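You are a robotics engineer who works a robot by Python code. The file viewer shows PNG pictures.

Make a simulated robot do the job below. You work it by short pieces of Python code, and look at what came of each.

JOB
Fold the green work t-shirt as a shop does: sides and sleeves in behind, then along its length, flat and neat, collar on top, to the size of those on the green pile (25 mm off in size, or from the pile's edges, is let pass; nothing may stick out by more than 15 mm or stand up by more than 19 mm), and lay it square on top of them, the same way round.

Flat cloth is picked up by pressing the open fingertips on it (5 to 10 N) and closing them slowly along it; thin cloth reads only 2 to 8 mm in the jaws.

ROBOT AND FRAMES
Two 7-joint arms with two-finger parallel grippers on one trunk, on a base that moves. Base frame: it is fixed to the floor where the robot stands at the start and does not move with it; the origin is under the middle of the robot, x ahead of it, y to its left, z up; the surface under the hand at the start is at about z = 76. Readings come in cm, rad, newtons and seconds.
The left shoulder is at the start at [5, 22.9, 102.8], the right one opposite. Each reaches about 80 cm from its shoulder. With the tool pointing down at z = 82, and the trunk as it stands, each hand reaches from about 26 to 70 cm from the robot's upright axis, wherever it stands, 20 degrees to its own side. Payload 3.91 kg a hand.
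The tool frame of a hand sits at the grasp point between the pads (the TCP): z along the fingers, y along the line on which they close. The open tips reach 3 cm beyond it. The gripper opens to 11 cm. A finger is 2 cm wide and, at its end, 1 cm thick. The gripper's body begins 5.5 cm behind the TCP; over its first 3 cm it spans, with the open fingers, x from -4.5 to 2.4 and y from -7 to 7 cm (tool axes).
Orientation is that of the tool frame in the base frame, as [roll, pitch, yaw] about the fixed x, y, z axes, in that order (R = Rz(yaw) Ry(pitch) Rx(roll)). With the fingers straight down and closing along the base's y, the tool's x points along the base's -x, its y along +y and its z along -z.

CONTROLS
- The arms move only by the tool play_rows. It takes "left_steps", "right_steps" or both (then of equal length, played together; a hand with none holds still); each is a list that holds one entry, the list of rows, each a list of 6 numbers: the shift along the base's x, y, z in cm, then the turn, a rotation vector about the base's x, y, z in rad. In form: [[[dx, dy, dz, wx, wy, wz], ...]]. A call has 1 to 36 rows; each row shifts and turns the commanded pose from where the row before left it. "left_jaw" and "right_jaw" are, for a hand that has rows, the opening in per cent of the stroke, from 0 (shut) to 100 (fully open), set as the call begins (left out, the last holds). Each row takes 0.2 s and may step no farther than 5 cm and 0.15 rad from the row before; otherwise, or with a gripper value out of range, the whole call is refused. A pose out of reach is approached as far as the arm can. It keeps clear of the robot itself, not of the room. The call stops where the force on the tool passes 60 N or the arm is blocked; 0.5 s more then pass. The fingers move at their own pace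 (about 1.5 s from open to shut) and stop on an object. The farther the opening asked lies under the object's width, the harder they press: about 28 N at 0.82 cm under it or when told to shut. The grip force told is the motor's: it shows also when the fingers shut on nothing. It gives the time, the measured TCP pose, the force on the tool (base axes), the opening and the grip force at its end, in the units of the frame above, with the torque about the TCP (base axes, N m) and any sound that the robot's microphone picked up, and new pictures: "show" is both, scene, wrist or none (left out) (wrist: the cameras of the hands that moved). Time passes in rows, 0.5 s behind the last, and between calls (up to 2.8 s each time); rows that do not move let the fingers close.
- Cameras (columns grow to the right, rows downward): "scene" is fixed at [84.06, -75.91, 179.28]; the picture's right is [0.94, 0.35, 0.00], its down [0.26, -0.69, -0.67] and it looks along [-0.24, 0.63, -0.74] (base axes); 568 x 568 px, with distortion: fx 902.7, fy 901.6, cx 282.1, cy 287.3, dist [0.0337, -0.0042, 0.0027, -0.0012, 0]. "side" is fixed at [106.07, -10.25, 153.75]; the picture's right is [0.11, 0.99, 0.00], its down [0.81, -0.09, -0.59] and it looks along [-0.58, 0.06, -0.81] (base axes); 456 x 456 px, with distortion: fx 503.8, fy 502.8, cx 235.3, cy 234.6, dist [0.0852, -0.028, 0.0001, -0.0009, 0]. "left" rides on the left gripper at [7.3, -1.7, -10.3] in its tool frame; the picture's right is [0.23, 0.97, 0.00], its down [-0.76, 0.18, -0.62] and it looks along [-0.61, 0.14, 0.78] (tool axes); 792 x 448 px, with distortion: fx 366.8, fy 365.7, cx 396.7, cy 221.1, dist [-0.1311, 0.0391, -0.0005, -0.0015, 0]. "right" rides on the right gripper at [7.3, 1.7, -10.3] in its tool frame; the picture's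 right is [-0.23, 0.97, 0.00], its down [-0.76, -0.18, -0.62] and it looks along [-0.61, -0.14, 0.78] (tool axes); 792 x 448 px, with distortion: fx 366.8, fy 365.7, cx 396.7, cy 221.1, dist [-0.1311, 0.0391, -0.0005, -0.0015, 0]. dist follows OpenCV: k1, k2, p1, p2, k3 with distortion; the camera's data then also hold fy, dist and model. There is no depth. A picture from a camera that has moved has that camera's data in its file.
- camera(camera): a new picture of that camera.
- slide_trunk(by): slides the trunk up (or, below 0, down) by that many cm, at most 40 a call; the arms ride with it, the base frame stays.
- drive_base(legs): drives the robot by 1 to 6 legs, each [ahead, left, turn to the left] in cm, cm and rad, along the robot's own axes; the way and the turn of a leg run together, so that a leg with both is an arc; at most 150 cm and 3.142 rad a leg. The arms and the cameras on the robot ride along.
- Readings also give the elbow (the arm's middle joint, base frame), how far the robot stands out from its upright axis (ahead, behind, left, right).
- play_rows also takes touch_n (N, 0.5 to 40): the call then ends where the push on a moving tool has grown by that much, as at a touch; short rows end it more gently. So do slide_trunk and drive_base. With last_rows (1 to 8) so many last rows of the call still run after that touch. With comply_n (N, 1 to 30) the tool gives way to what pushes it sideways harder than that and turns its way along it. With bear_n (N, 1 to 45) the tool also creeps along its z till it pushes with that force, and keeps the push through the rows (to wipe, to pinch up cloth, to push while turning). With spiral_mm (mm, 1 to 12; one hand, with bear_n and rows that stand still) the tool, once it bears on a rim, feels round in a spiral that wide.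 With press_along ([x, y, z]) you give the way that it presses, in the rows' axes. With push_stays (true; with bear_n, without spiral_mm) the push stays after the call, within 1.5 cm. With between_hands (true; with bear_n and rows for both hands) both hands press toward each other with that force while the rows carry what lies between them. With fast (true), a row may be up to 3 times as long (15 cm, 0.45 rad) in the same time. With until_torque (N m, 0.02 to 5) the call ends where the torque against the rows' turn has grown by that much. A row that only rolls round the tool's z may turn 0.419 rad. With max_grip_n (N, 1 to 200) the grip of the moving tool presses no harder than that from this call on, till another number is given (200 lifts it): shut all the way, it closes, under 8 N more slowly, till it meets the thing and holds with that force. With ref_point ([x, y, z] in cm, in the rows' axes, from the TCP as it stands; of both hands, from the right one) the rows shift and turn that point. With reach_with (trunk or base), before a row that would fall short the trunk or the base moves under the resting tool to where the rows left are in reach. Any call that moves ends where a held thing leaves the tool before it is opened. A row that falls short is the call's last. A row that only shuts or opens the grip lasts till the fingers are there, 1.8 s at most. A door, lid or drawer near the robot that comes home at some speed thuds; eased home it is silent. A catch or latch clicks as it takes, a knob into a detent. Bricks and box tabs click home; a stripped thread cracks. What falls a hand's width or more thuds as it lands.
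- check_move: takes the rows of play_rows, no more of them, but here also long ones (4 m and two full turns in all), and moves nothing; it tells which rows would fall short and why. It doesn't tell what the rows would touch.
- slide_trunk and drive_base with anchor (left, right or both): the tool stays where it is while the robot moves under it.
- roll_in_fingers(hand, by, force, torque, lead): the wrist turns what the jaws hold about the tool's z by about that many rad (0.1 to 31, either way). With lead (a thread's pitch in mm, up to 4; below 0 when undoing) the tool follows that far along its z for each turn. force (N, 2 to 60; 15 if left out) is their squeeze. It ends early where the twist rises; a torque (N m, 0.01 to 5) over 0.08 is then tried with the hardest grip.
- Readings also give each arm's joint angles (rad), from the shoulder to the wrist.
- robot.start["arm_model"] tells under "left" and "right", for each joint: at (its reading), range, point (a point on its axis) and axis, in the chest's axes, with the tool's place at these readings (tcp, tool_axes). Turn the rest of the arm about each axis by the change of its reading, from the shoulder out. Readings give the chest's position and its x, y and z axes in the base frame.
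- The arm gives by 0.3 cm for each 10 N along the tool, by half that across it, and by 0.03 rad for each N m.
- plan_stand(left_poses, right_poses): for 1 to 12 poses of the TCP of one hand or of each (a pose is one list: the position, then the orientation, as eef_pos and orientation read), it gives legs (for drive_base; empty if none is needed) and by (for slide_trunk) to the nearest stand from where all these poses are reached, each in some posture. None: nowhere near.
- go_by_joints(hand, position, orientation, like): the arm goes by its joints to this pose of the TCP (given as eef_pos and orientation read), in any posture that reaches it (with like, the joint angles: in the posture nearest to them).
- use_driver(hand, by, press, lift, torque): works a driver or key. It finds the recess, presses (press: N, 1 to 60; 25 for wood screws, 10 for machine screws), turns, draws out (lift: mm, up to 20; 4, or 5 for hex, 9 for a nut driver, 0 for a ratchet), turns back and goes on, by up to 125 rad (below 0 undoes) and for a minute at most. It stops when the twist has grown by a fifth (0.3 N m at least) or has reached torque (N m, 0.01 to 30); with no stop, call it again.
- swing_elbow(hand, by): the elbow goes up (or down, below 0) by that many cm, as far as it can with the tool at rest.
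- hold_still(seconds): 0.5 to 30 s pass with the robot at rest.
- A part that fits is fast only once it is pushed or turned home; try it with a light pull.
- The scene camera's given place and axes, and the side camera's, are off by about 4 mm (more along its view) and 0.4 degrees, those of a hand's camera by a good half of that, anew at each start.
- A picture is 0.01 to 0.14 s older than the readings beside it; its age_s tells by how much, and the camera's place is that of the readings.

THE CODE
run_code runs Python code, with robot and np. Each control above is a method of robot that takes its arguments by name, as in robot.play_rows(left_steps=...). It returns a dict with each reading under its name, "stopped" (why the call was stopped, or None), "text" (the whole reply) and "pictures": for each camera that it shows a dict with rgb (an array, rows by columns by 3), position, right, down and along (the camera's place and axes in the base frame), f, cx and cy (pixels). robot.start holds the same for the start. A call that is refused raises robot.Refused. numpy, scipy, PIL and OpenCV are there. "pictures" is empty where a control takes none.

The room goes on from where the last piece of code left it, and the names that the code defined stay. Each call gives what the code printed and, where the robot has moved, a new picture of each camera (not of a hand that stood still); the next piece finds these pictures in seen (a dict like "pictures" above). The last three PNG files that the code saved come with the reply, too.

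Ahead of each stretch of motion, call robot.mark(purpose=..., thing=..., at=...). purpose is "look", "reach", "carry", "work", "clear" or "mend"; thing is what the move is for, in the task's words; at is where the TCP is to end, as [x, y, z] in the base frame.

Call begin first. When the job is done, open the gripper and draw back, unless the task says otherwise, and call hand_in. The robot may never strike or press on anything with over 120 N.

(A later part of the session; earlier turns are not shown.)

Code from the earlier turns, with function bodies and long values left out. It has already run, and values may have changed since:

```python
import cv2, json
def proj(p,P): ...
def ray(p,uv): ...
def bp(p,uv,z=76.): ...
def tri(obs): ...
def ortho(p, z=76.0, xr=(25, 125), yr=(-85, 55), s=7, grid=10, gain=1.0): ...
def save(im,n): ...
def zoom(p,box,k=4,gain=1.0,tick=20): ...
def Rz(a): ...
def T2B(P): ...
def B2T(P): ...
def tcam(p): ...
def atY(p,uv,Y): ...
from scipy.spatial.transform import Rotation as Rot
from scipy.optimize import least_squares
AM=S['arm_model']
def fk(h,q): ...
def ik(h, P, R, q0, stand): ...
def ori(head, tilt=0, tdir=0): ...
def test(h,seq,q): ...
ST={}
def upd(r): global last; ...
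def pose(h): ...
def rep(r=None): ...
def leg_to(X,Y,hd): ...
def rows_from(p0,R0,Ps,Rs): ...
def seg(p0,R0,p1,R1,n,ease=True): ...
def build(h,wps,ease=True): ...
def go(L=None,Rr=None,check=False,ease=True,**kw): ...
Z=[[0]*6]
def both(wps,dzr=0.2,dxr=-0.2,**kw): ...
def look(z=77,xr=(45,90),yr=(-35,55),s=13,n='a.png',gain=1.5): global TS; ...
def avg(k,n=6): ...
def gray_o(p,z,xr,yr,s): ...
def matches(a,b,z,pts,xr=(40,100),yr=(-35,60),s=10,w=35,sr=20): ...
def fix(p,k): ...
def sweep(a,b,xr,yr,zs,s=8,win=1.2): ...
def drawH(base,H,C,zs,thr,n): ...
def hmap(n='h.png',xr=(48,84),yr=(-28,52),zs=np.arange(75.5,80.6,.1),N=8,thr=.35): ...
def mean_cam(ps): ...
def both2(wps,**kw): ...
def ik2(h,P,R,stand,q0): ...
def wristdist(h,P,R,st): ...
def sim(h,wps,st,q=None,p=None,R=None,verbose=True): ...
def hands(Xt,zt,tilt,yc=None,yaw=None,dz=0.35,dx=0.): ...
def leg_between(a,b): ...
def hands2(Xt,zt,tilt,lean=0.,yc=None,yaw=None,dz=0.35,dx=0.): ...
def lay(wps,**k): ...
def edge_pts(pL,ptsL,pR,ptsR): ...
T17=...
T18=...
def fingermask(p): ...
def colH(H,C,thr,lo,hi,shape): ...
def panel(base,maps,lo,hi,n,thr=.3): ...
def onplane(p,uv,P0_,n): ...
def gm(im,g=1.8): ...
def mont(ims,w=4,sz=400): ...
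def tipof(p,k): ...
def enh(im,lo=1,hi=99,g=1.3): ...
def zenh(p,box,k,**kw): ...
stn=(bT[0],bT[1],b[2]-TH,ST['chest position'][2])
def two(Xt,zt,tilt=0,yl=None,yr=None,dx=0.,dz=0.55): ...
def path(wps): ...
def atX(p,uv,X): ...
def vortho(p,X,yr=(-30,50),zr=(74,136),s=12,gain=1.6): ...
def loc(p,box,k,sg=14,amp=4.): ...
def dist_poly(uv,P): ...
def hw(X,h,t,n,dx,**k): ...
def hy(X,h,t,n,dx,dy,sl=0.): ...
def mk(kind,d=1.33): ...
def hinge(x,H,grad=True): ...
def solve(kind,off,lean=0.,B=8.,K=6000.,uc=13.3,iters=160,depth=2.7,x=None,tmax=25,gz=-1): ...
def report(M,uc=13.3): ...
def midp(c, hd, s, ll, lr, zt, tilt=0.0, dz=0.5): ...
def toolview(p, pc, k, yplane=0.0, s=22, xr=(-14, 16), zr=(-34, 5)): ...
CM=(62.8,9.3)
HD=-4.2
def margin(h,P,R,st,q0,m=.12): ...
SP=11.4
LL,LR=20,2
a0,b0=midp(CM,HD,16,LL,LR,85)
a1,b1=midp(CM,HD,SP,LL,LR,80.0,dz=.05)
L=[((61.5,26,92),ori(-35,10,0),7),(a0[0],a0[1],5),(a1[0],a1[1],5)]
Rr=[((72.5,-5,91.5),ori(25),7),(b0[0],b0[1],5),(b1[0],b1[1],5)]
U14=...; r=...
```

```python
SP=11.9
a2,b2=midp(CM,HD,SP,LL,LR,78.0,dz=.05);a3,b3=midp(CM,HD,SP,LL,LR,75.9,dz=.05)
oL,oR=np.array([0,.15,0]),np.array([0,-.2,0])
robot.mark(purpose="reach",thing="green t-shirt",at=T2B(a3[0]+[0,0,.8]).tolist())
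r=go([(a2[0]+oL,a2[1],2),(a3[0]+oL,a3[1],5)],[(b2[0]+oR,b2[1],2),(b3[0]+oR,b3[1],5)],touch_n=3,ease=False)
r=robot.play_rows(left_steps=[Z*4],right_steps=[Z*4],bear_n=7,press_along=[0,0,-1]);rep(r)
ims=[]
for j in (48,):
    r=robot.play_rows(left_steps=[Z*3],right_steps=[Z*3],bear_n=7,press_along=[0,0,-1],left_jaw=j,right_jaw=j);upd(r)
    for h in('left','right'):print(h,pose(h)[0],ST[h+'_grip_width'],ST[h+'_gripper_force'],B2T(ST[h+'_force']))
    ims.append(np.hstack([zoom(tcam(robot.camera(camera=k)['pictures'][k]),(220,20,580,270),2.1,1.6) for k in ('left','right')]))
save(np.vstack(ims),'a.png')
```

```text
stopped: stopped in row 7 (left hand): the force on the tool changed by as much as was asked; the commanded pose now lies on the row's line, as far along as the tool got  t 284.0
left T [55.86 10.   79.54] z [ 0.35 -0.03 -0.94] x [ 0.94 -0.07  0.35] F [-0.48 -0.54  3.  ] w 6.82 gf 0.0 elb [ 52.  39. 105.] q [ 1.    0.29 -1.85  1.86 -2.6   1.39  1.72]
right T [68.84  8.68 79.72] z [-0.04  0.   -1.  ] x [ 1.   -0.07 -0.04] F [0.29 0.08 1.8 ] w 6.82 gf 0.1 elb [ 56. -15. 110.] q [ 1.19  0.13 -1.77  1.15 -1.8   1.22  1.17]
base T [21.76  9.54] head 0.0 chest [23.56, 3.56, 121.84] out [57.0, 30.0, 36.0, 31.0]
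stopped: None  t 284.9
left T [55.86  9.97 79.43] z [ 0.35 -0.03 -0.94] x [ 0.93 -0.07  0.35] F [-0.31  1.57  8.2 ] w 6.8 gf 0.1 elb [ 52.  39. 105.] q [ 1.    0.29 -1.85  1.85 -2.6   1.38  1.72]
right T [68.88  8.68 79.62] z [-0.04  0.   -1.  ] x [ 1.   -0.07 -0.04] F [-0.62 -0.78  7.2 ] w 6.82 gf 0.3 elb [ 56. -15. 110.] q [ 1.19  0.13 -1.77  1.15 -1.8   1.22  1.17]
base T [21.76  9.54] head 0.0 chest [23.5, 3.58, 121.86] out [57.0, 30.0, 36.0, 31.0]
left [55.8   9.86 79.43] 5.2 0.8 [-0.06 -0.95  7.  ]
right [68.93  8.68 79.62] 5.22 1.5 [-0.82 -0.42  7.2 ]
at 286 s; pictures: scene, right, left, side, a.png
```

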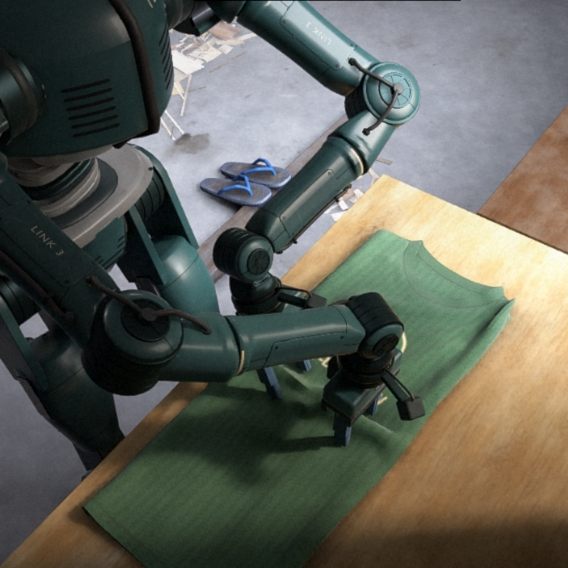

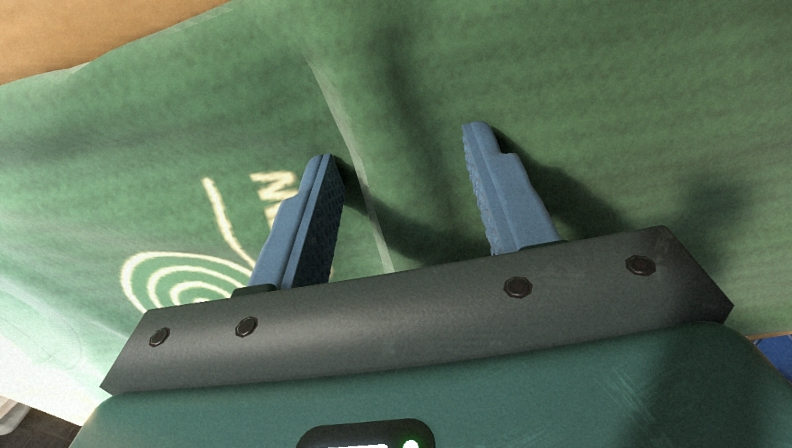

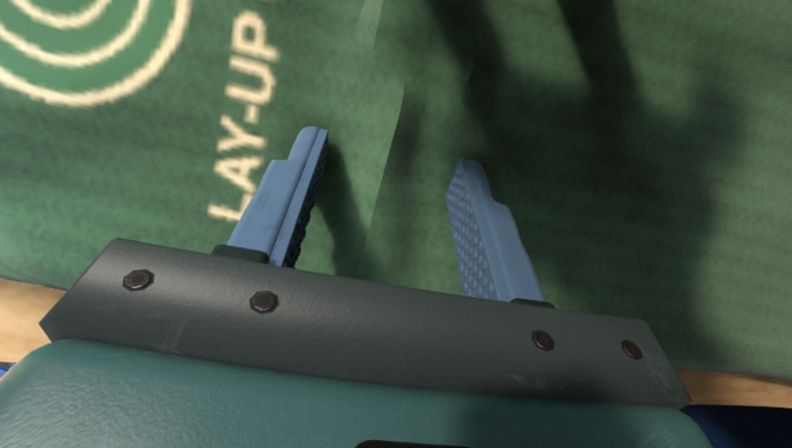

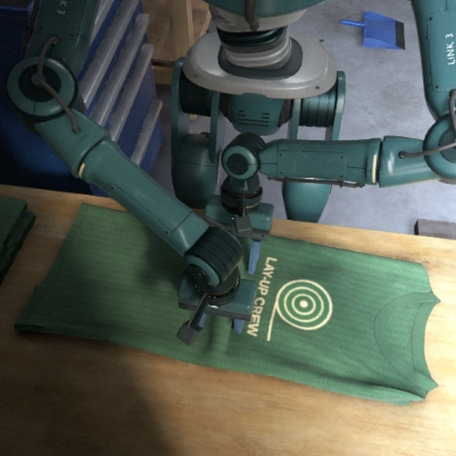

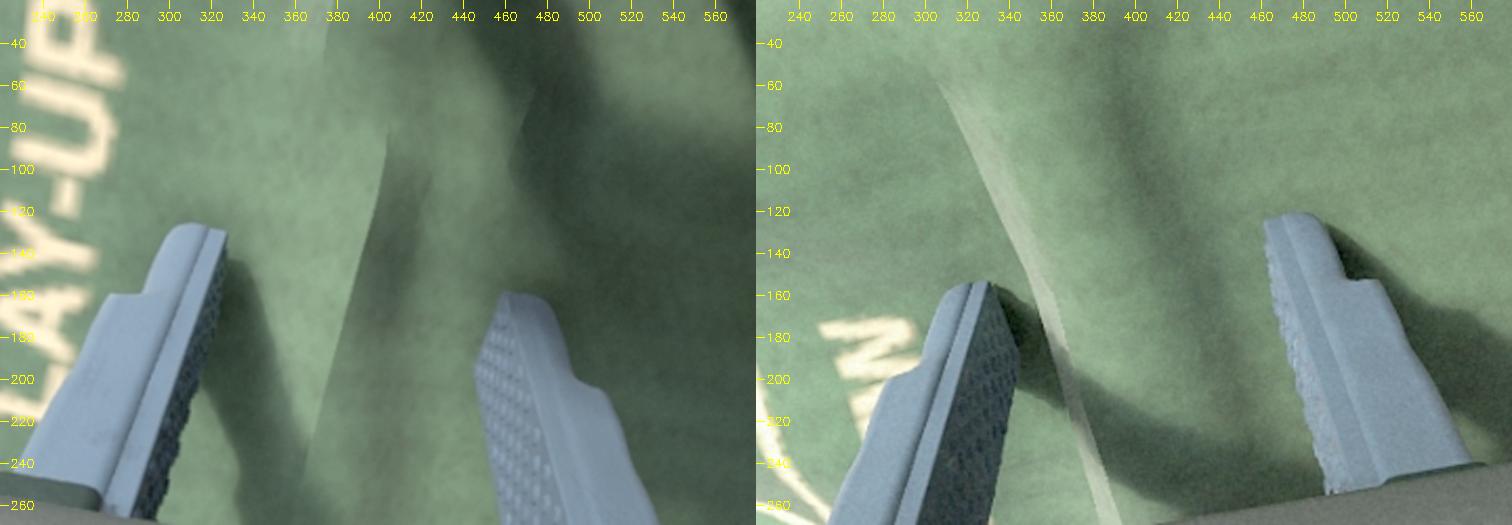

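```python
ims=[]
for j in (35,22):
    r=robot.play_rows(left_steps=[Z*3],right_steps=[Z*3],bear_n=7,press_along=[0,0,-1],left_jaw=j,right_jaw=j);upd(r)
    for h in('left','right'):print(h,pose(h)[0],ST[h+'_grip_width'],ST[h+'_gripper_force'],B2T(ST[h+'_force']))
ims.append(np.hstack([zoom(tcam(robot.camera(camera=k)['pictures'][k]),(220,0,580,270),2.1,1.6) for k in ('left','right')]))
r=robot.play_rows(left_steps=[Z*4],right_steps=[Z*4],bear_n=6,press_along=[0,0,-1],left_jaw=0,right_jaw=0);upd(r)
for h in('left','right'):print(h,pose(h)[0],ST[h+'_grip_width'],ST[h+'_gripper_force'],B2T(ST[h+'_force']))
ims.append(np.hstack([zoom(tcam(robot.camera(camera=k)['pictures'][k]),(220,0,580,270),2.1,1.6) for k in ('left','right')]))
save(np.vstack(ims),'a.png')
```

```text
left [55.79  9.85 79.44] 3.88 1.2 [-1.19 -0.21  7.2 ]
right [68.87  8.69 79.62] 3.68 1.2 [ 0.24 -0.14  6.7 ]
left [55.81  9.8  79.41] 2.44 1.6 [-1.08 -1.01  7.2 ]
right [68.9   8.66 79.62] 2.34 2.0 [-0.26 -0.58  7.  ]
left [55.85  9.92 79.43] 0.76 26.0 [-0.3   0.75  8.2 ]
right [68.88  8.73 79.66] 0.68 17.1 [0.93 1.17 5.1 ]
at 291 s; pictures: scene, right, left, side, a.png
```

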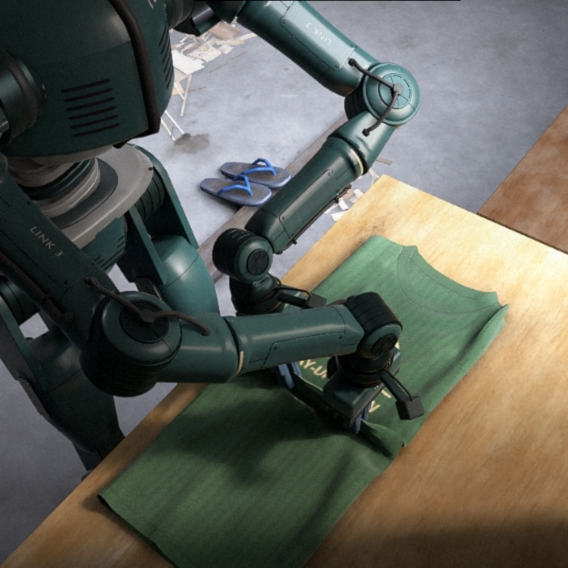

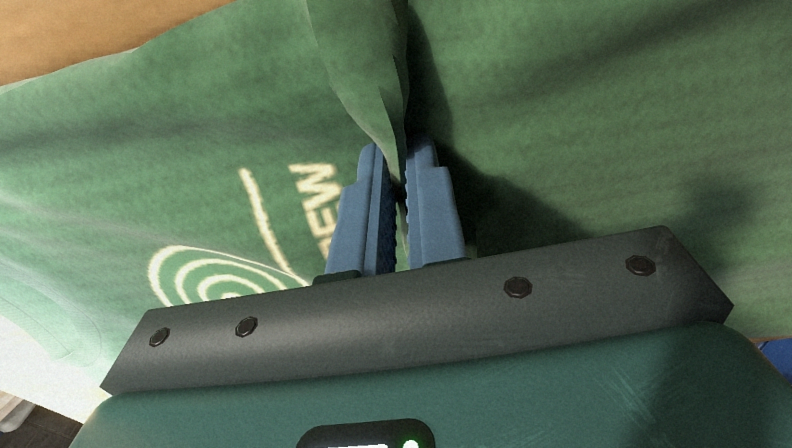

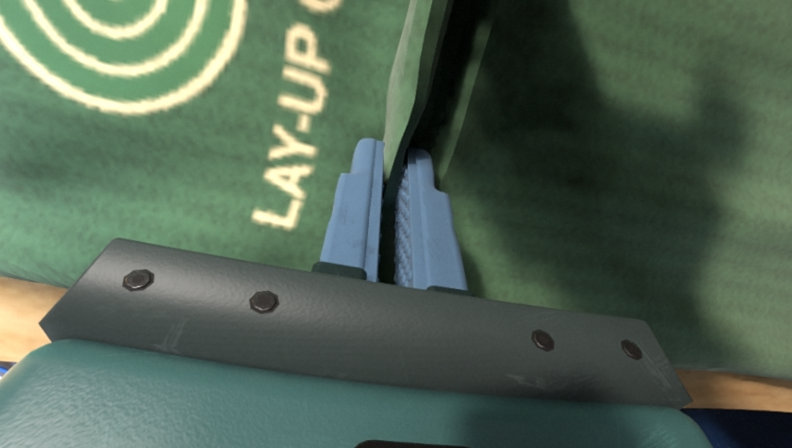

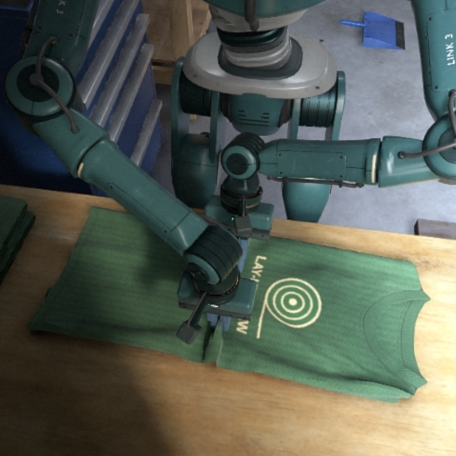

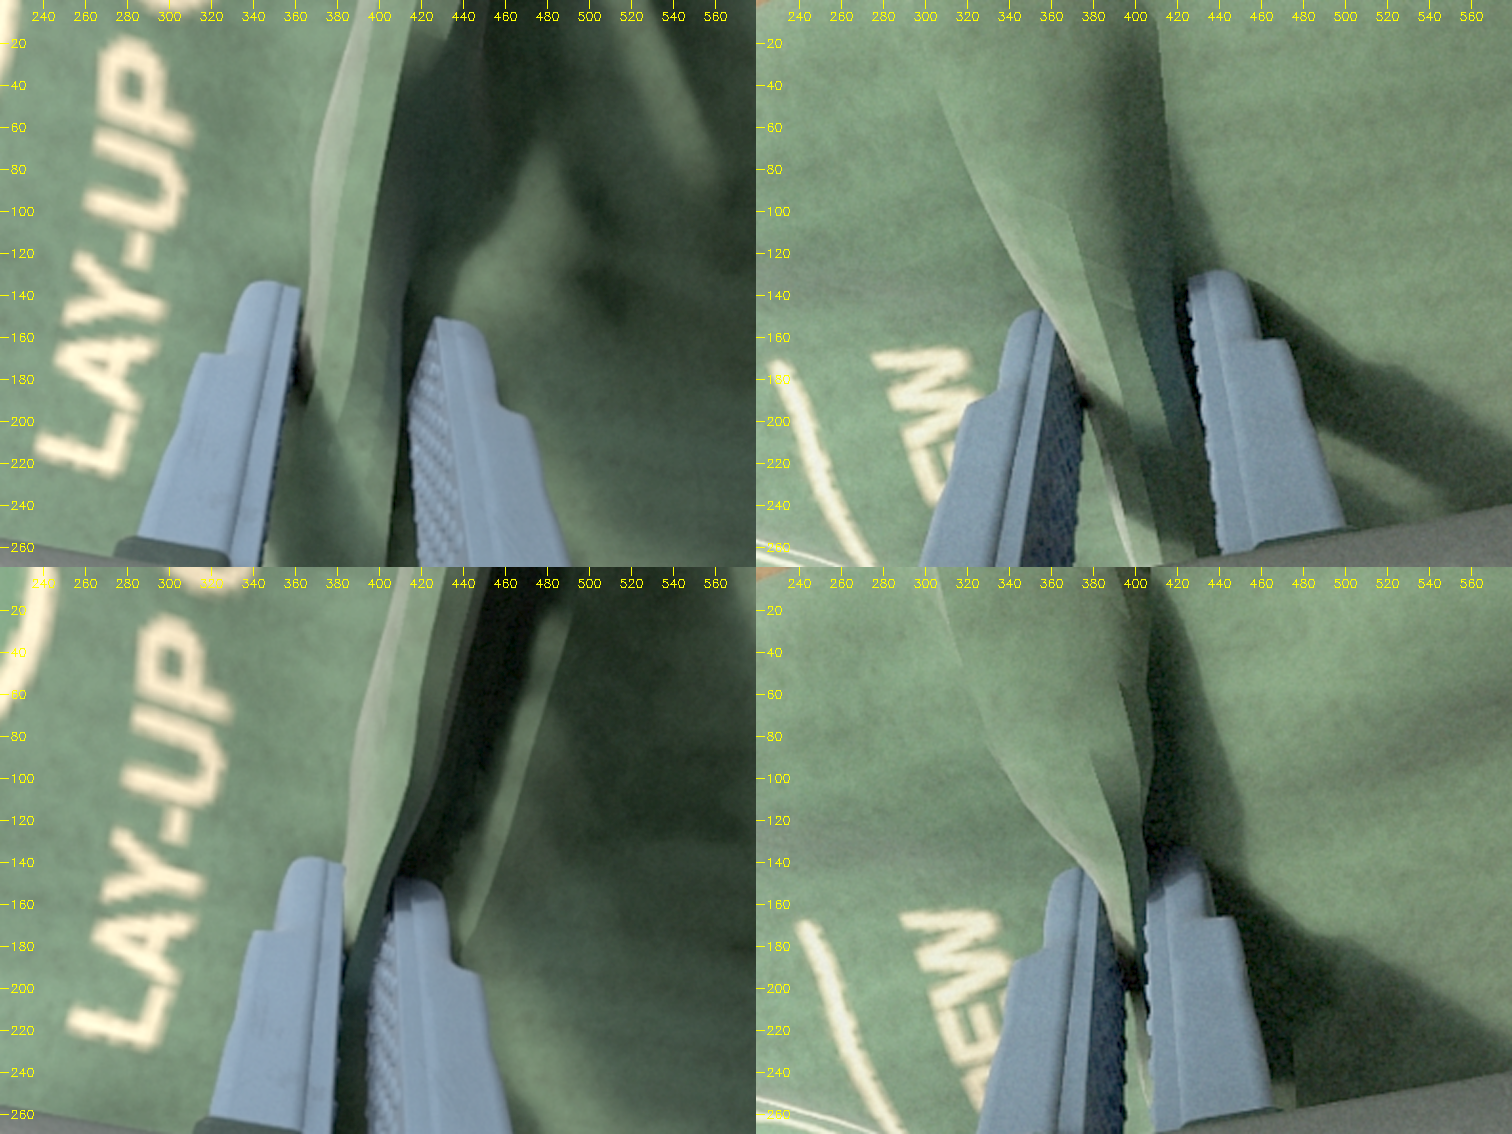

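```python
pl_,Rl_=pose('left');pr_,Rr0=pose('right')
tl,tr_=pl_+3*Rl_[:,2],pr_+3*Rr0[:,2];print(tl,tr_,np.linalg.norm(tl-tr_))
up=np.array([0,0,36.5])
L=[(pl_+up+[-.1,0,0],Rl_,18)];Rr=[(pr_+up+[.1,0,0],Rr0,18)]
r=go(L,Rr,check=True);sim('left',L,stn);sim('right',Rr,stn)
if 'every row is in reach' in r['text']:
    robot.mark(purpose="work",thing="green t-shirt",at=T2B(L[0][0]).tolist())
    r=go(L,Rr)
    U15={k:avg(k,8) for k in ('left','right','side','scene')};U15['scene']=fix(U15['scene'],'scene')
    save(np.hstack([gm(U15[k]['rgb'],1.8) for k in('left','right')]),'a.png')
    save(zoom(U15['scene'],(190,140,490,470),3,2.4),'b.png');save(zoom(U15['side'],(140,130,300,380),4,2.2),'c.png')
```

```text
[56.91  9.84 76.62] [68.79  8.76 76.66] 11.927432698105166
every row is in reach
left [ 55.75   9.92 115.93] err 0.0 [ 1.62  0.23 -1.19  2.11 -1.69  1.96  1.73] elb [ 57.  38. 124.]
right [ 68.98   8.73 116.16] err 0.0 [ 1.77  0.21 -1.43  1.37 -1.38  1.79  1.27] elb [ 57. -18. 128.]
stopped: None  t 295.2
left T [ 55.72   9.95 115.73] z [ 0.35 -0.03 -0.94] x [ 0.93 -0.07  0.35] F [ 1.61 -0.61 -0.5 ] w 0.72 gf 24.7 elb [ 56.  40. 131.] q [ 1.86  0.3  -1.4   2.12 -1.55  1.71  1.75]
right T [ 68.97   8.72 115.93] z [-0.04  0.01 -1.  ] x [ 1.   -0.07 -0.04] F [-1.92  0.22  0.  ] w 0.68 gf 16.6 elb [ 57. -18. 128.] q [ 1.76  0.21 -1.42  1.37 -1.38  1.79  1.27]
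base T [21.76  9.54] head 0.0 chest [23.56, 3.56, 121.88] out [57.0, 30.0, 36.0, 33.0]
at 296 s; pictures: scene, right, left, side, a.png, b.png, c.png
```

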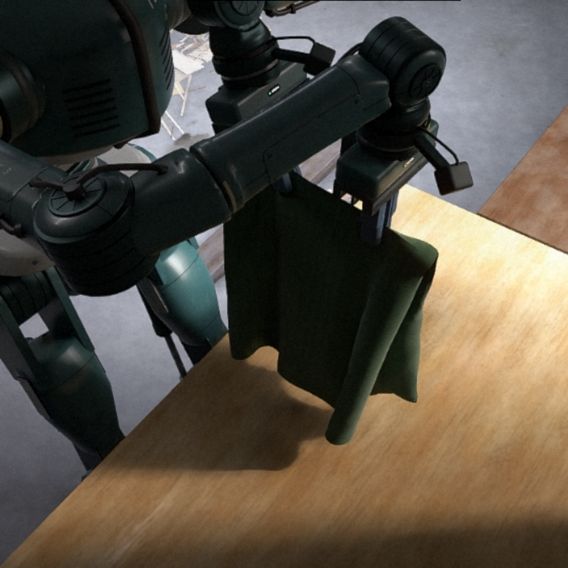

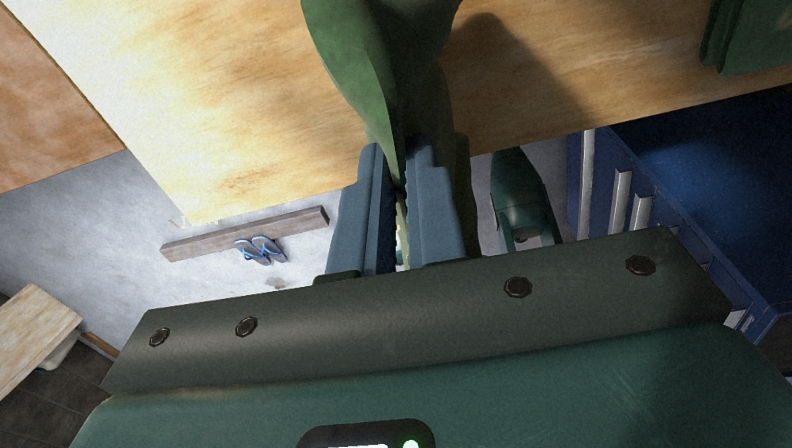

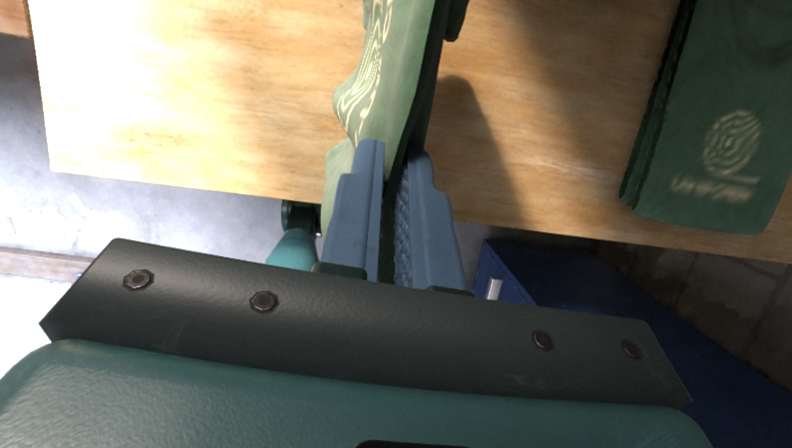

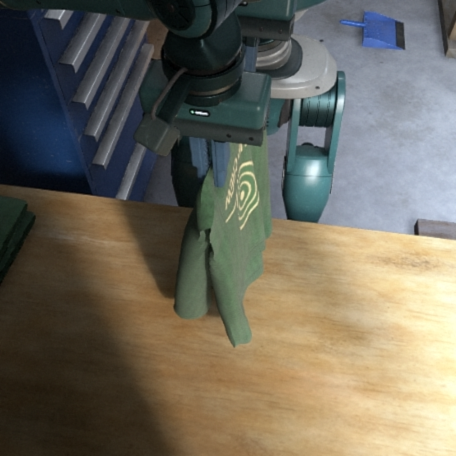

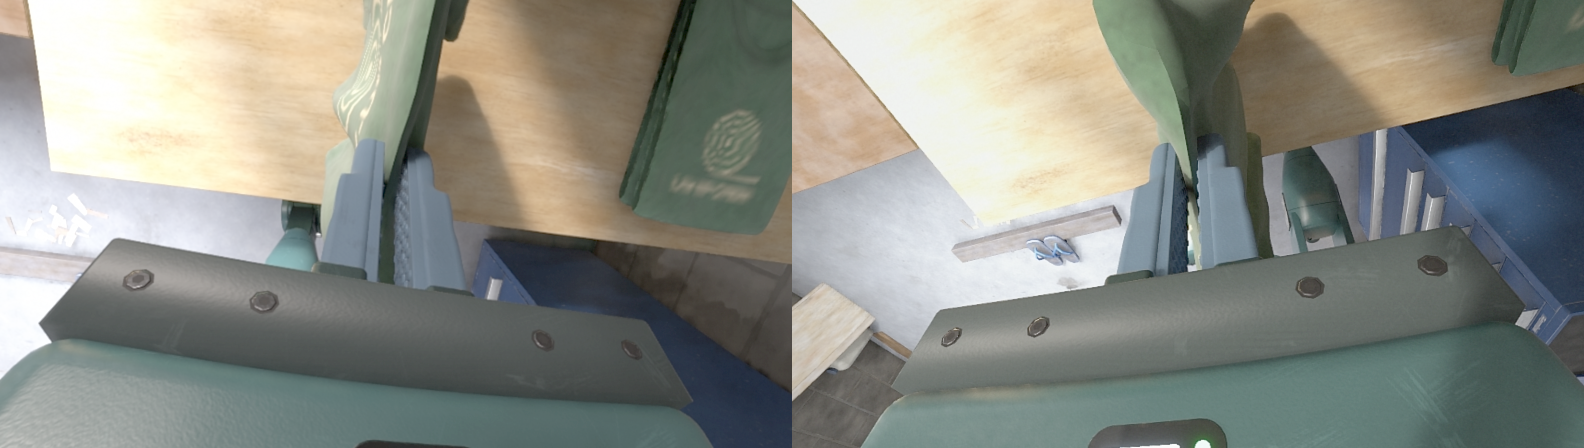

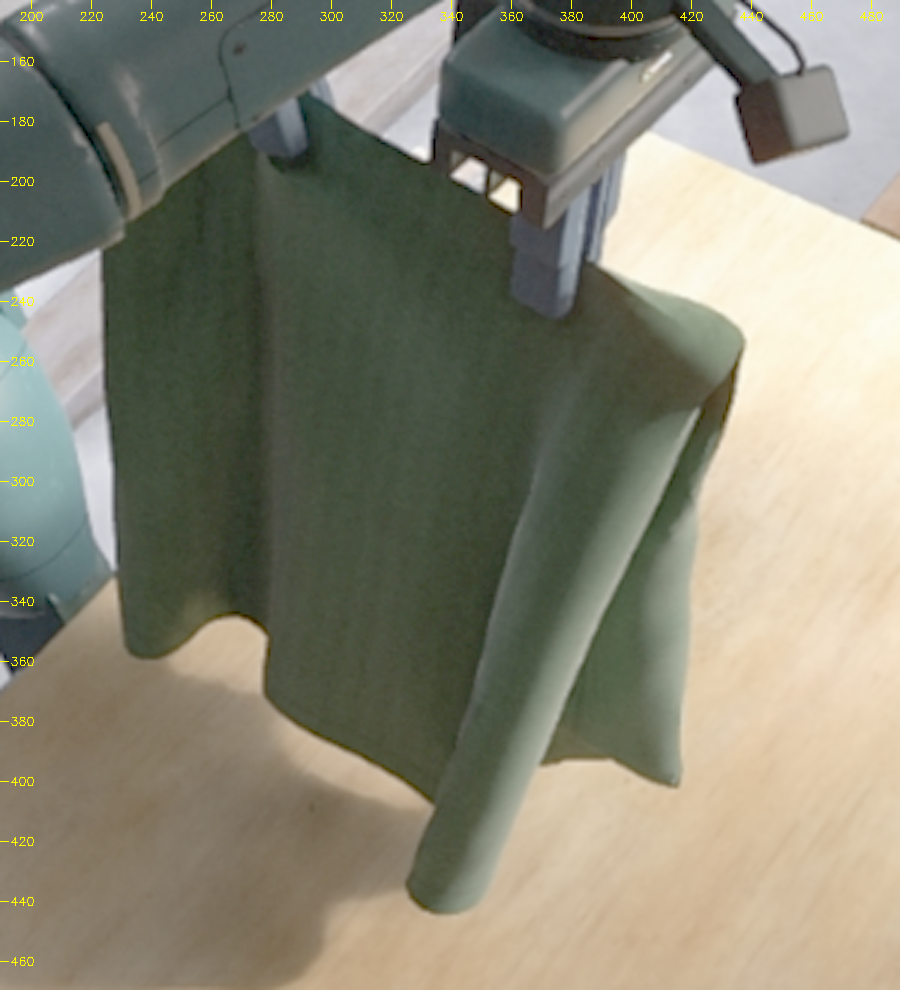

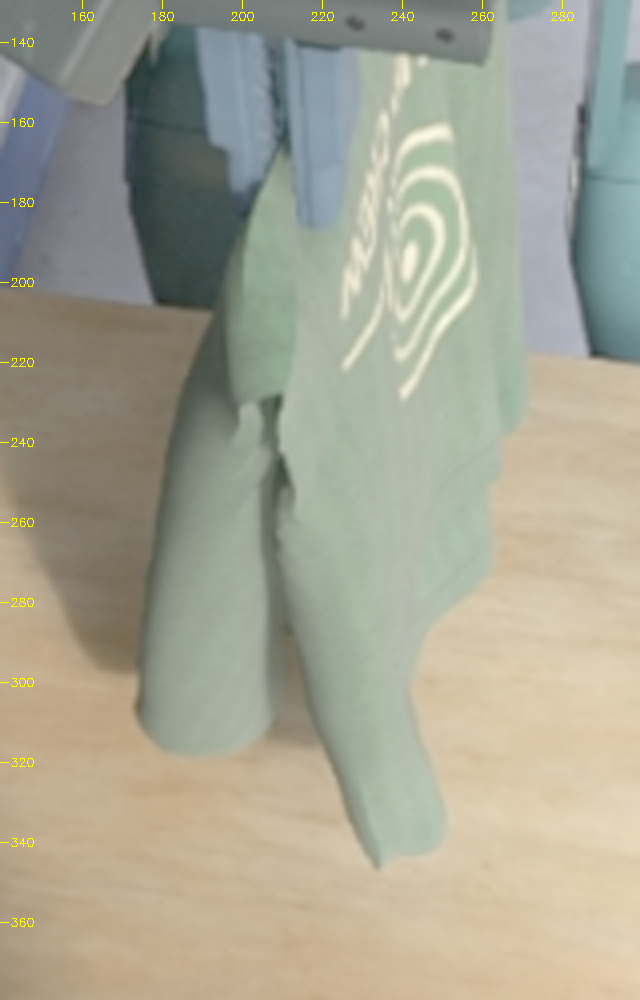

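```python
for n_,u,v in (('hem far',(342,443),(194,318)),('collar far',(415,401),(235,346)),('top far',(437,256),(207,230))):
    print(n_,tri([(U15['scene'],u),(U15['side'],v)]))
for uv in ((232,355),(245,358),(268,344),(279,352),(278,370),(305,387),(335,408),(326,434),(352,435)):
    print(uv,[bp(U15['scene'],uv,z)[0].round(1) for z in (83.,84.)])
for uv in ((270,234),(264,248),(262,272),(243,295),(251,335),(174,307),(208,305)):
    print('side',uv,[bp(U15['side'],uv,z)[0].round(1) for z in (80.,83.)])
save(zoom(U15['left'],(290,0,500,290),4,1.6),'a.png')
```

```text
hem far (array([69.14,  4.61, 78.09]), [array([-0.9, -1.2]), array([-0.4,  1.2])])
collar far (array([75.12, 12.36, 83.33]), [array([-0.3, -0.4]), array([-0.2,  0.5])])
top far (array([ 75.71,   9.61, 112.66]), [array([-0.1, -0.2]), array([-0.1,  0.2])])
(232, 355) [array([51.2,  4.8, 83. ]), array([51.7,  4.2, 84. ])]
(245, 358) [array([52.9,  5.4, 83. ]), array([53.4,  4.8, 84. ])]
(268, 344) [array([54. ,  9.2, 83. ]), array([54.5,  8.5, 84. ])]
(279, 352) [array([56.1,  8.9, 83. ]), array([56.5,  8.3, 84. ])]
(278, 370) [array([57.7,  6.4, 83. ]), array([58.2,  5.7, 84. ])]
(305, 387) [array([62.2,  6.1, 83. ]), array([62.6,  5.5, 84. ])]
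(335, 408) [array([67.3,  5.6, 83. ]), array([67.6,  5. , 84. ])]
(326, 434) [array([68.5,  1.7, 83. ]), array([68.8,  1.1, 84. ])]
(352, 435) [array([71.2,  3.4, 83. ]), array([71.5,  2.9, 84. ])]
side (270, 234) [array([51.4, 15.3, 80. ]), array([53.6, 15.4, 83. ])]
side (264, 248) [array([54.6, 14.6, 80. ]), array([56.7, 14.7, 83. ])]
side (262, 272) [array([59.7, 14.8, 80. ]), array([61.5, 14.9, 83. ])]
side (243, 295) [array([64.6, 12.2, 80. ]), array([66.2, 12.4, 83. ])]
side (251, 335) [array([71.4, 14.4, 80. ]), array([72.8, 14.5, 83. ])]
side (174, 307) [array([68.4,  1.3, 80. ]), array([69.9,  2. , 83. ])]
side (208, 305) [array([67.2,  6.8, 80. ]), array([68.8,  7.2, 83. ])]
at 296 s; pictures: a.png
```

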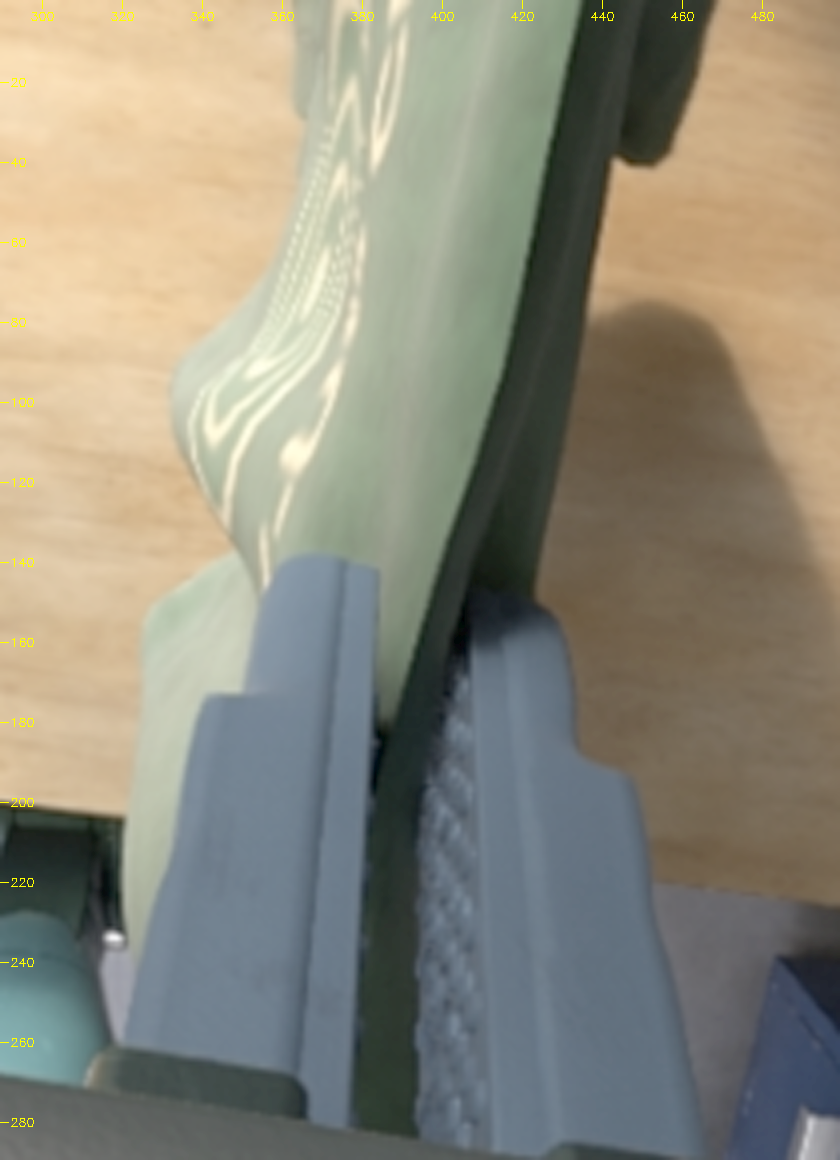

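```python
SP=12.0
def mp(wps,**k):
    L=[];Rr=[]
    for w in wps:
        o=dict(s=SP,ll=LL,lr=LR,rl=0,rr=0,dz=.05);o.update(k);o.update(w[6] if len(w)>6 else {})
        X,Y,z,hd,t,n=w[:6];a,b=midp((X,Y),hd,o['s'],o['ll'],o['lr'],z,t,dz=o['dz'])
        for out,(p_,Q),ro in((L,a,o['rl']),(Rr,b,o['rr'])):
            # extra turn about the level axis that stands square to the hanging shirt (+: cloth swings toward the right hand's side)
            ax=np.array([np.cos(np.radians(hd-90)),np.sin(np.radians(hd-90)),0]);tip=p_+3*Q[:,2];Q=Rot.from_rotvec(ax*np.radians(ro)).as_matrix()@Q
            out.append((tip-3*Q[:,2],Q,n))
    return L,Rr
W=[(64,8.5,114.3,-10,3,3),(70,4,116,-32,18,6),(78,-3,117.5,-56,38,7),(84,-8,118,-70,52,6),(85,-8.7,118,-72.3,55,2)]
L,Rr=mp(W);sim('left',L,stn);sim('right',Rr,stn);r=go(L,Rr,check=True)
print(mp([(60,0,110,0,0,1,dict(rr=10))])[1][0][1][:,2])
```

```text
left [ 57.06   9.57 117.12] err 0.0 [ 1.87  0.28 -1.39  2.04 -1.54  1.73  1.58] elb [ 56.  39. 131.]
left [ 63.58   6.98 118.68] err 0.0 [ 1.92  0.17 -1.47  1.79 -1.66  1.74  0.98] elb [ 56.  36. 133.]
left [ 72.63   1.85 119.72] err 0.0 [ 1.96  0.01 -1.62  1.51 -1.92  1.54  0.41] elb [ 55.  31. 134.]
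left [ 79.51  -2.16 119.74] err 0.0 [ 1.93 -0.08 -1.73  1.31 -2.13  1.27  0.15] elb [ 56.  28. 132.]
left [ 80.66  -2.71 119.62] err 0.0 [ 1.92 -0.09 -1.76  1.29 -2.18  1.22  0.13] elb [ 56.  28. 132.]
right [ 69.98   7.29 117.34] err 0.0 [ 1.78  0.26 -1.4   1.36 -1.37  1.78  1.32] elb [ 57. -19. 129.]
right [ 74.69  -0.02 118.9 ] err 0.0 [ 1.73  0.53 -1.33  1.44 -1.41  1.59  1.51] elb [ 54. -27. 127.]
right [ 79.88  -9.09 119.91] err 0.0 [ 1.65  0.82 -1.28  1.58 -1.59  1.27  1.75] elb [ 49. -35. 124.]
right [ 83.87 -14.54 119.9 ] err 0.0 [ 1.57  0.93 -1.27  1.62 -1.83  1.01  1.94] elb [ 47. -37. 123.]
right [ 84.52 -15.26 119.77] err 0.0 [ 1.55  0.95 -1.27  1.64 -1.9   0.95  2.  ] elb [ 46. -37. 122.]
every row is in reach
[ 0.14  0.   -0.99]
at 296 s; pictures: scene, side
```

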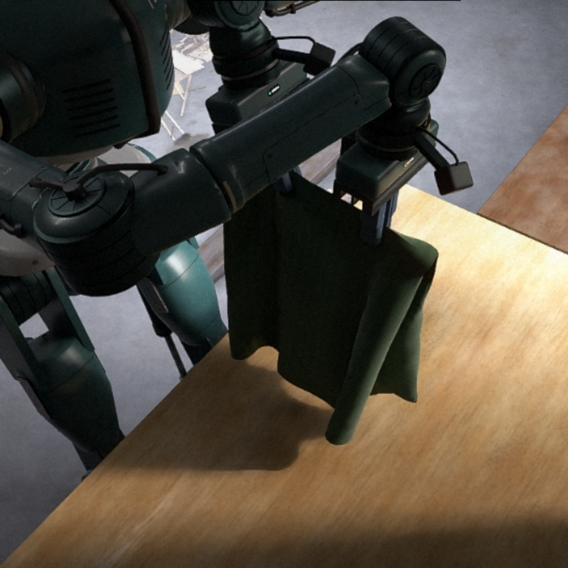

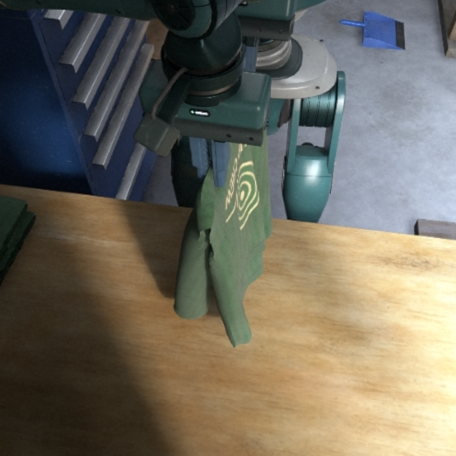

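```python
print(stn)
print(pose('left')[0], pose('right')[0])
for c in ('side','scene','left','right'):
    r=robot.camera(camera=c)
    seen[c]=r['pictures'][c]
from PIL import Image
Image.fromarray(seen['side']['rgb']).resize((912,912)).save('a_side.png')
Image.fromarray(seen['scene']['rgb']).resize((1136,1136)).save('a_scene.png')
Image.fromarray(np.vstack([seen['left']['rgb'],seen['right']['rgb']])).save('a_hands.png')
```

```text
(np.float64(21.75215565893051), np.float64(9.561810717100478), np.float64(0.0008180707911721319), 121.96)
[ 55.72   9.95 115.73] [ 68.97   8.72 115.93]
at 296 s; pictures: a_side.png, a_scene.png, a_hands.png
```

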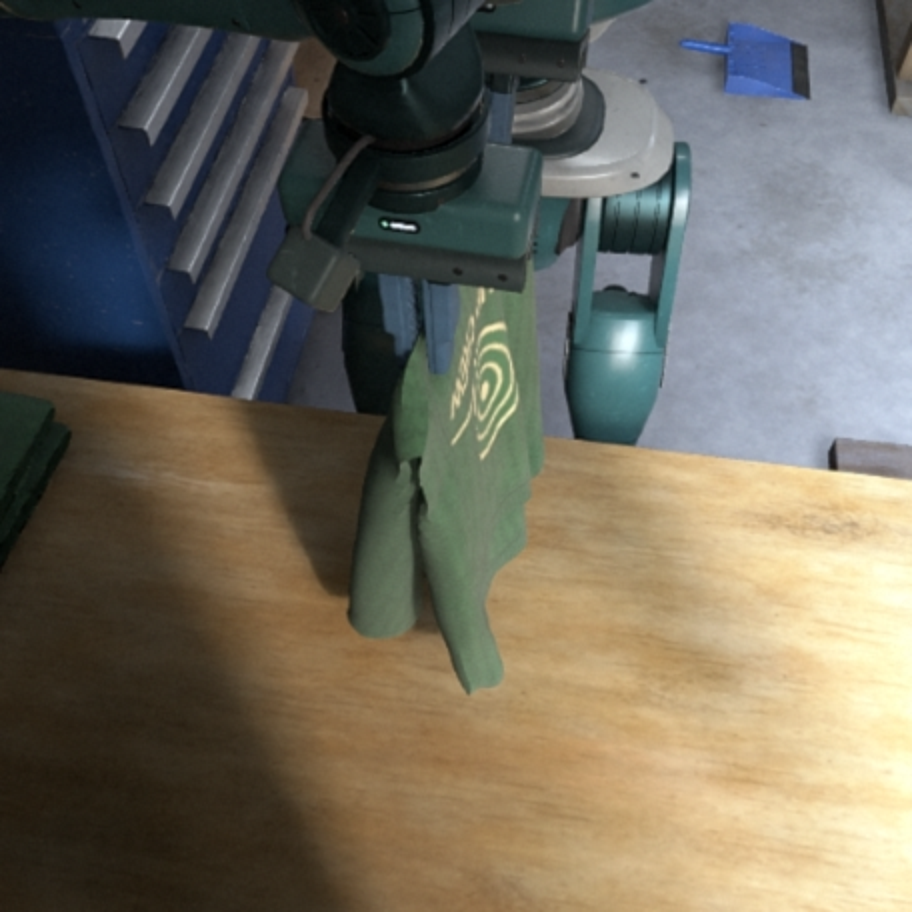

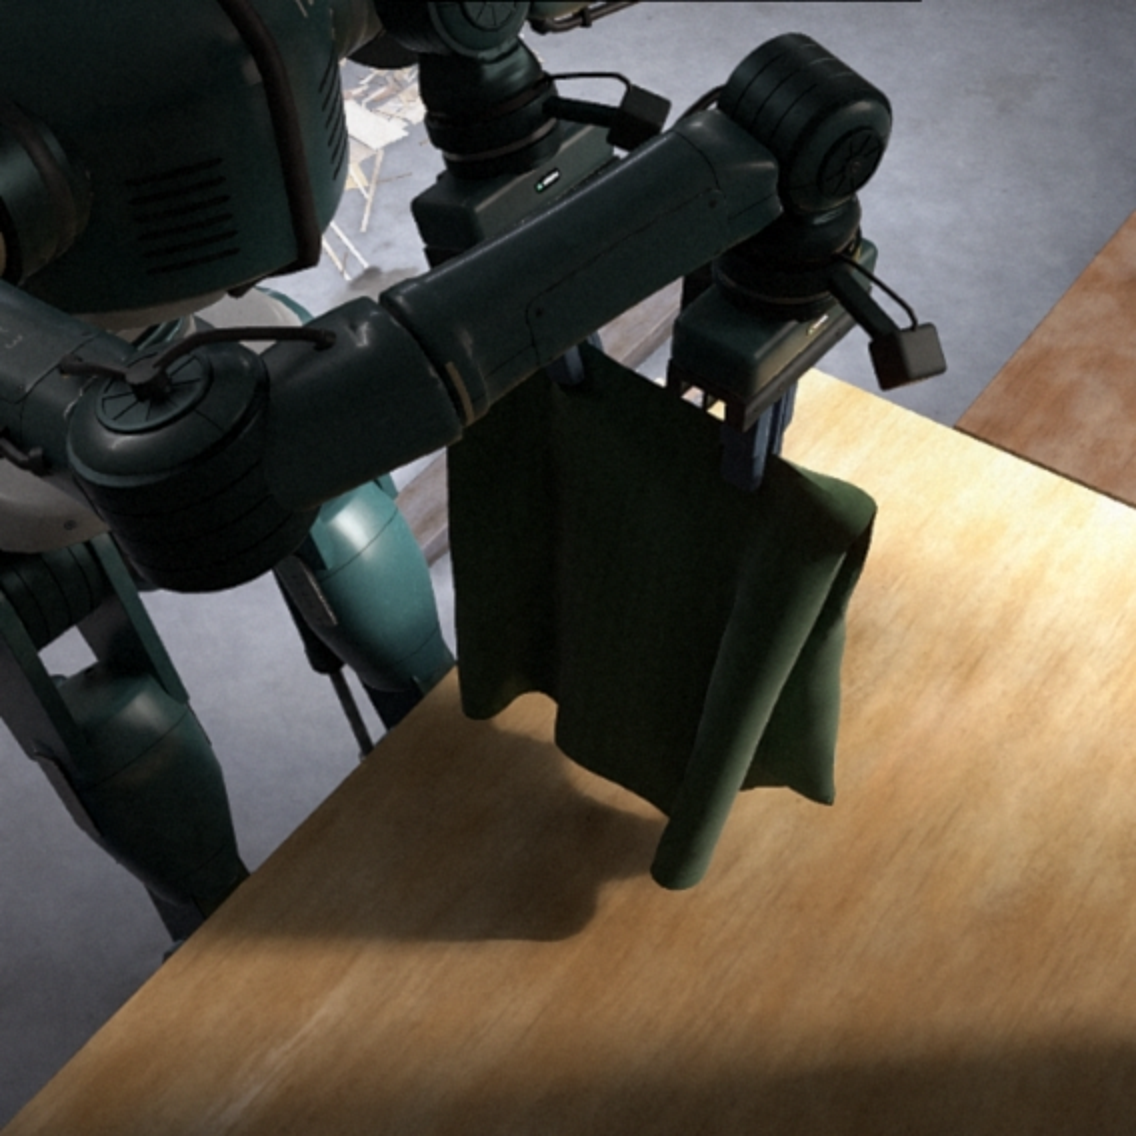

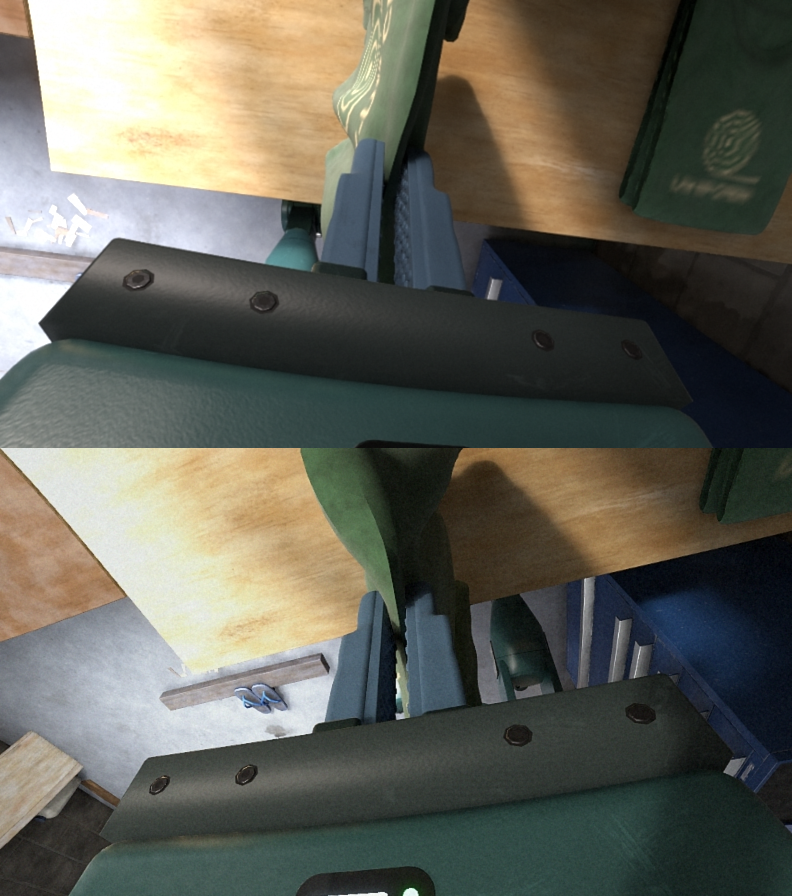

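```python
from scipy.spatial import cKDTree
def boxpts(lo,hi,st=.5):
    g=[np.linspace(a,b,max(2,int((b-a)/st)+1)) for a,b in zip(lo,hi)]
    P=np.stack(np.meshgrid(*g,indexing='ij'),-1).reshape(-1,3)
    m=np.zeros(len(P),bool)
    for i in range(3): m|=(np.abs(P[:,i]-lo[i])<1e-6)|(np.abs(P[:,i]-hi[i])<1e-6)
    return P[m]
def handpts(h):
    s=1 if h=='left' else -1
    A=[boxpts((-4.5,-7,-12.5),(2.6,7,-5.5)),boxpts((-1,-2.2,-5.5),(1,2.2,3))]
    a=np.linspace(0,2*np.pi,50);A+= [np.c_[4.7*np.cos(a),4.7*np.sin(a),np.full(50,z)] for z in np.arange(-28,-12,.6)]
    Rc=np.array([[.23*s,.97,0],[-.76,.18*s,-.62],[-.61,.14*s,.78]]).T
    A.append(boxpts((-2.2,-2.2,-2.8),(2.2,2.2,0),.4)@Rc.T+np.array([7.3,-1.7*s,-10.3]))
    return np.vstack(A)
HP={h:handpts(h) for h in('left','right')}
def clear(a,b):
    A=HP['left']@a[1].T+a[0];B=HP['right']@b[1].T+b[0]
    return cKDTree(A).query(B)[0].min()
print('now',clear(pose('left'),pose('right')))
for t in (0,18,38,55,74):
    row=[]
    for rr in (0,7,14,21,28):
        L,Rr=mp([(80,0,115,-70,t,1,dict(rr=rr))]);row.append(round(clear(L[0],Rr[0]),1))
    print(t,row)
W=[(64,8.5,114.3,-10,3,3),(70,4,116,-32,18,6,dict(rr=2)),(78,-3,117.5,-56,38,7,dict(rr=5)),(84,-8,118,-70,52,6,dict(rr=8)),(85,-8.7,118,-72.3,55,2,dict(rr=8))]
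L,Rr=mp(W);print([round(clear(a,b),1) for a,b in zip(L,Rr)])
go(L,Rr,check=True)
print(Rr[-1][0],L[-1][0])
```

```text
now 2.637120232821823
0 [np.float64(2.2), np.float64(0.3), np.float64(0.1), np.float64(0.1), np.float64(0.1)]
18 [np.float64(2.2), np.float64(0.4), np.float64(0.1), np.float64(0.1), np.float64(0.1)]
38 [np.float64(2.2), np.float64(0.7), np.float64(0.1), np.float64(0.1), np.float64(0.1)]
55 [np.float64(2.2), np.float64(1.0), np.float64(0.2), np.float64(0.0), np.float64(0.1)]
74 [np.float64(2.2), np.float64(1.7), np.float64(1.1), np.float64(0.4), np.float64(0.1)]
[np.float64(2.2), np.float64(1.7), np.float64(1.1), np.float64(0.8), np.float64(0.9)]
every row is in reach
[ 84.44 -15.03 119.77] [ 80.66  -2.71 119.62]
at 296 s; pictures: scene, side
```

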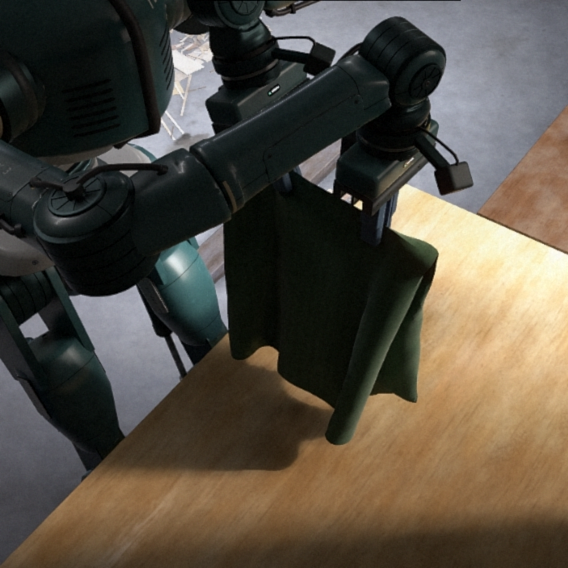

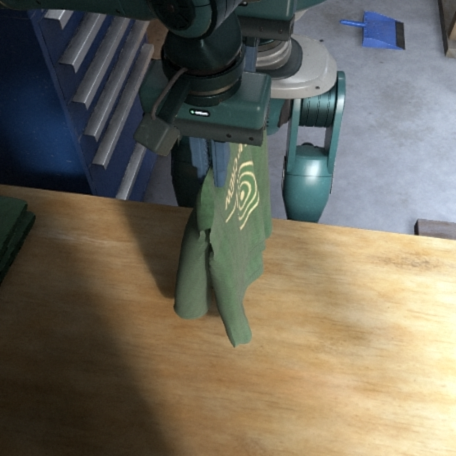

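```python
W=[(64,8.5,114.3,-10,3,3),(70,4,116,-32,18,6,dict(rr=1)),(78,-3,117.5,-56,38,7,dict(rr=2.5)),(84,-8,118,-70,52,6,dict(rr=4)),(85,-8.7,118,-72.3,55,2,dict(rr=4))]
L,Rr=mp(W);print([round(clear(a,b),1) for a,b in zip(L,Rr)])
robot.mark(purpose="carry",thing="green work t-shirt",at=T2B(Rr[-1][0]).tolist())
r=go(L,Rr)
def snap(cams=('side','scene','left','right')):
    for c in cams: seen[c]=robot.camera(camera=c)['pictures'][c]
snap()
Image.fromarray(seen['side']['rgb']).resize((912,912)).save('a_side.png')
Image.fromarray((255*(seen['scene']['rgb']/255.)**.6).astype(np.uint8)).resize((1136,1136)).save('a_scene.png')
```

```text
[np.float64(2.2), np.float64(2.0), np.float64(1.6), np.float64(1.5), np.float64(1.6)]
stopped: None  t 301.8
left T [ 80.76  -2.8  119.57] z [ 0.83 -0.09 -0.55] x [ 0.02 -0.98  0.19] F [-0.66 -1.83  1.  ] w 0.68 gf 24.5 elb [ 56.  27. 132.] q [ 1.92 -0.09 -1.75  1.28 -2.17  1.23  0.12]
right T [ 84.52 -15.11 119.68] z [ 0.78  0.24 -0.57] x [ 0.33 -0.94  0.05] F [-0.64  0.45 -0.7 ] w 0.68 gf 16.1 elb [ 47. -37. 122.] q [ 1.55  0.94 -1.28  1.67 -1.97  0.98  2.01]
base T [21.76  9.54] head 0.0 chest [23.56, 3.55, 121.92] out [66.0, 30.0, 30.0, 53.0]
at 303 s; pictures: scene, right, left, side, a_side.png, a_scene.png
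```

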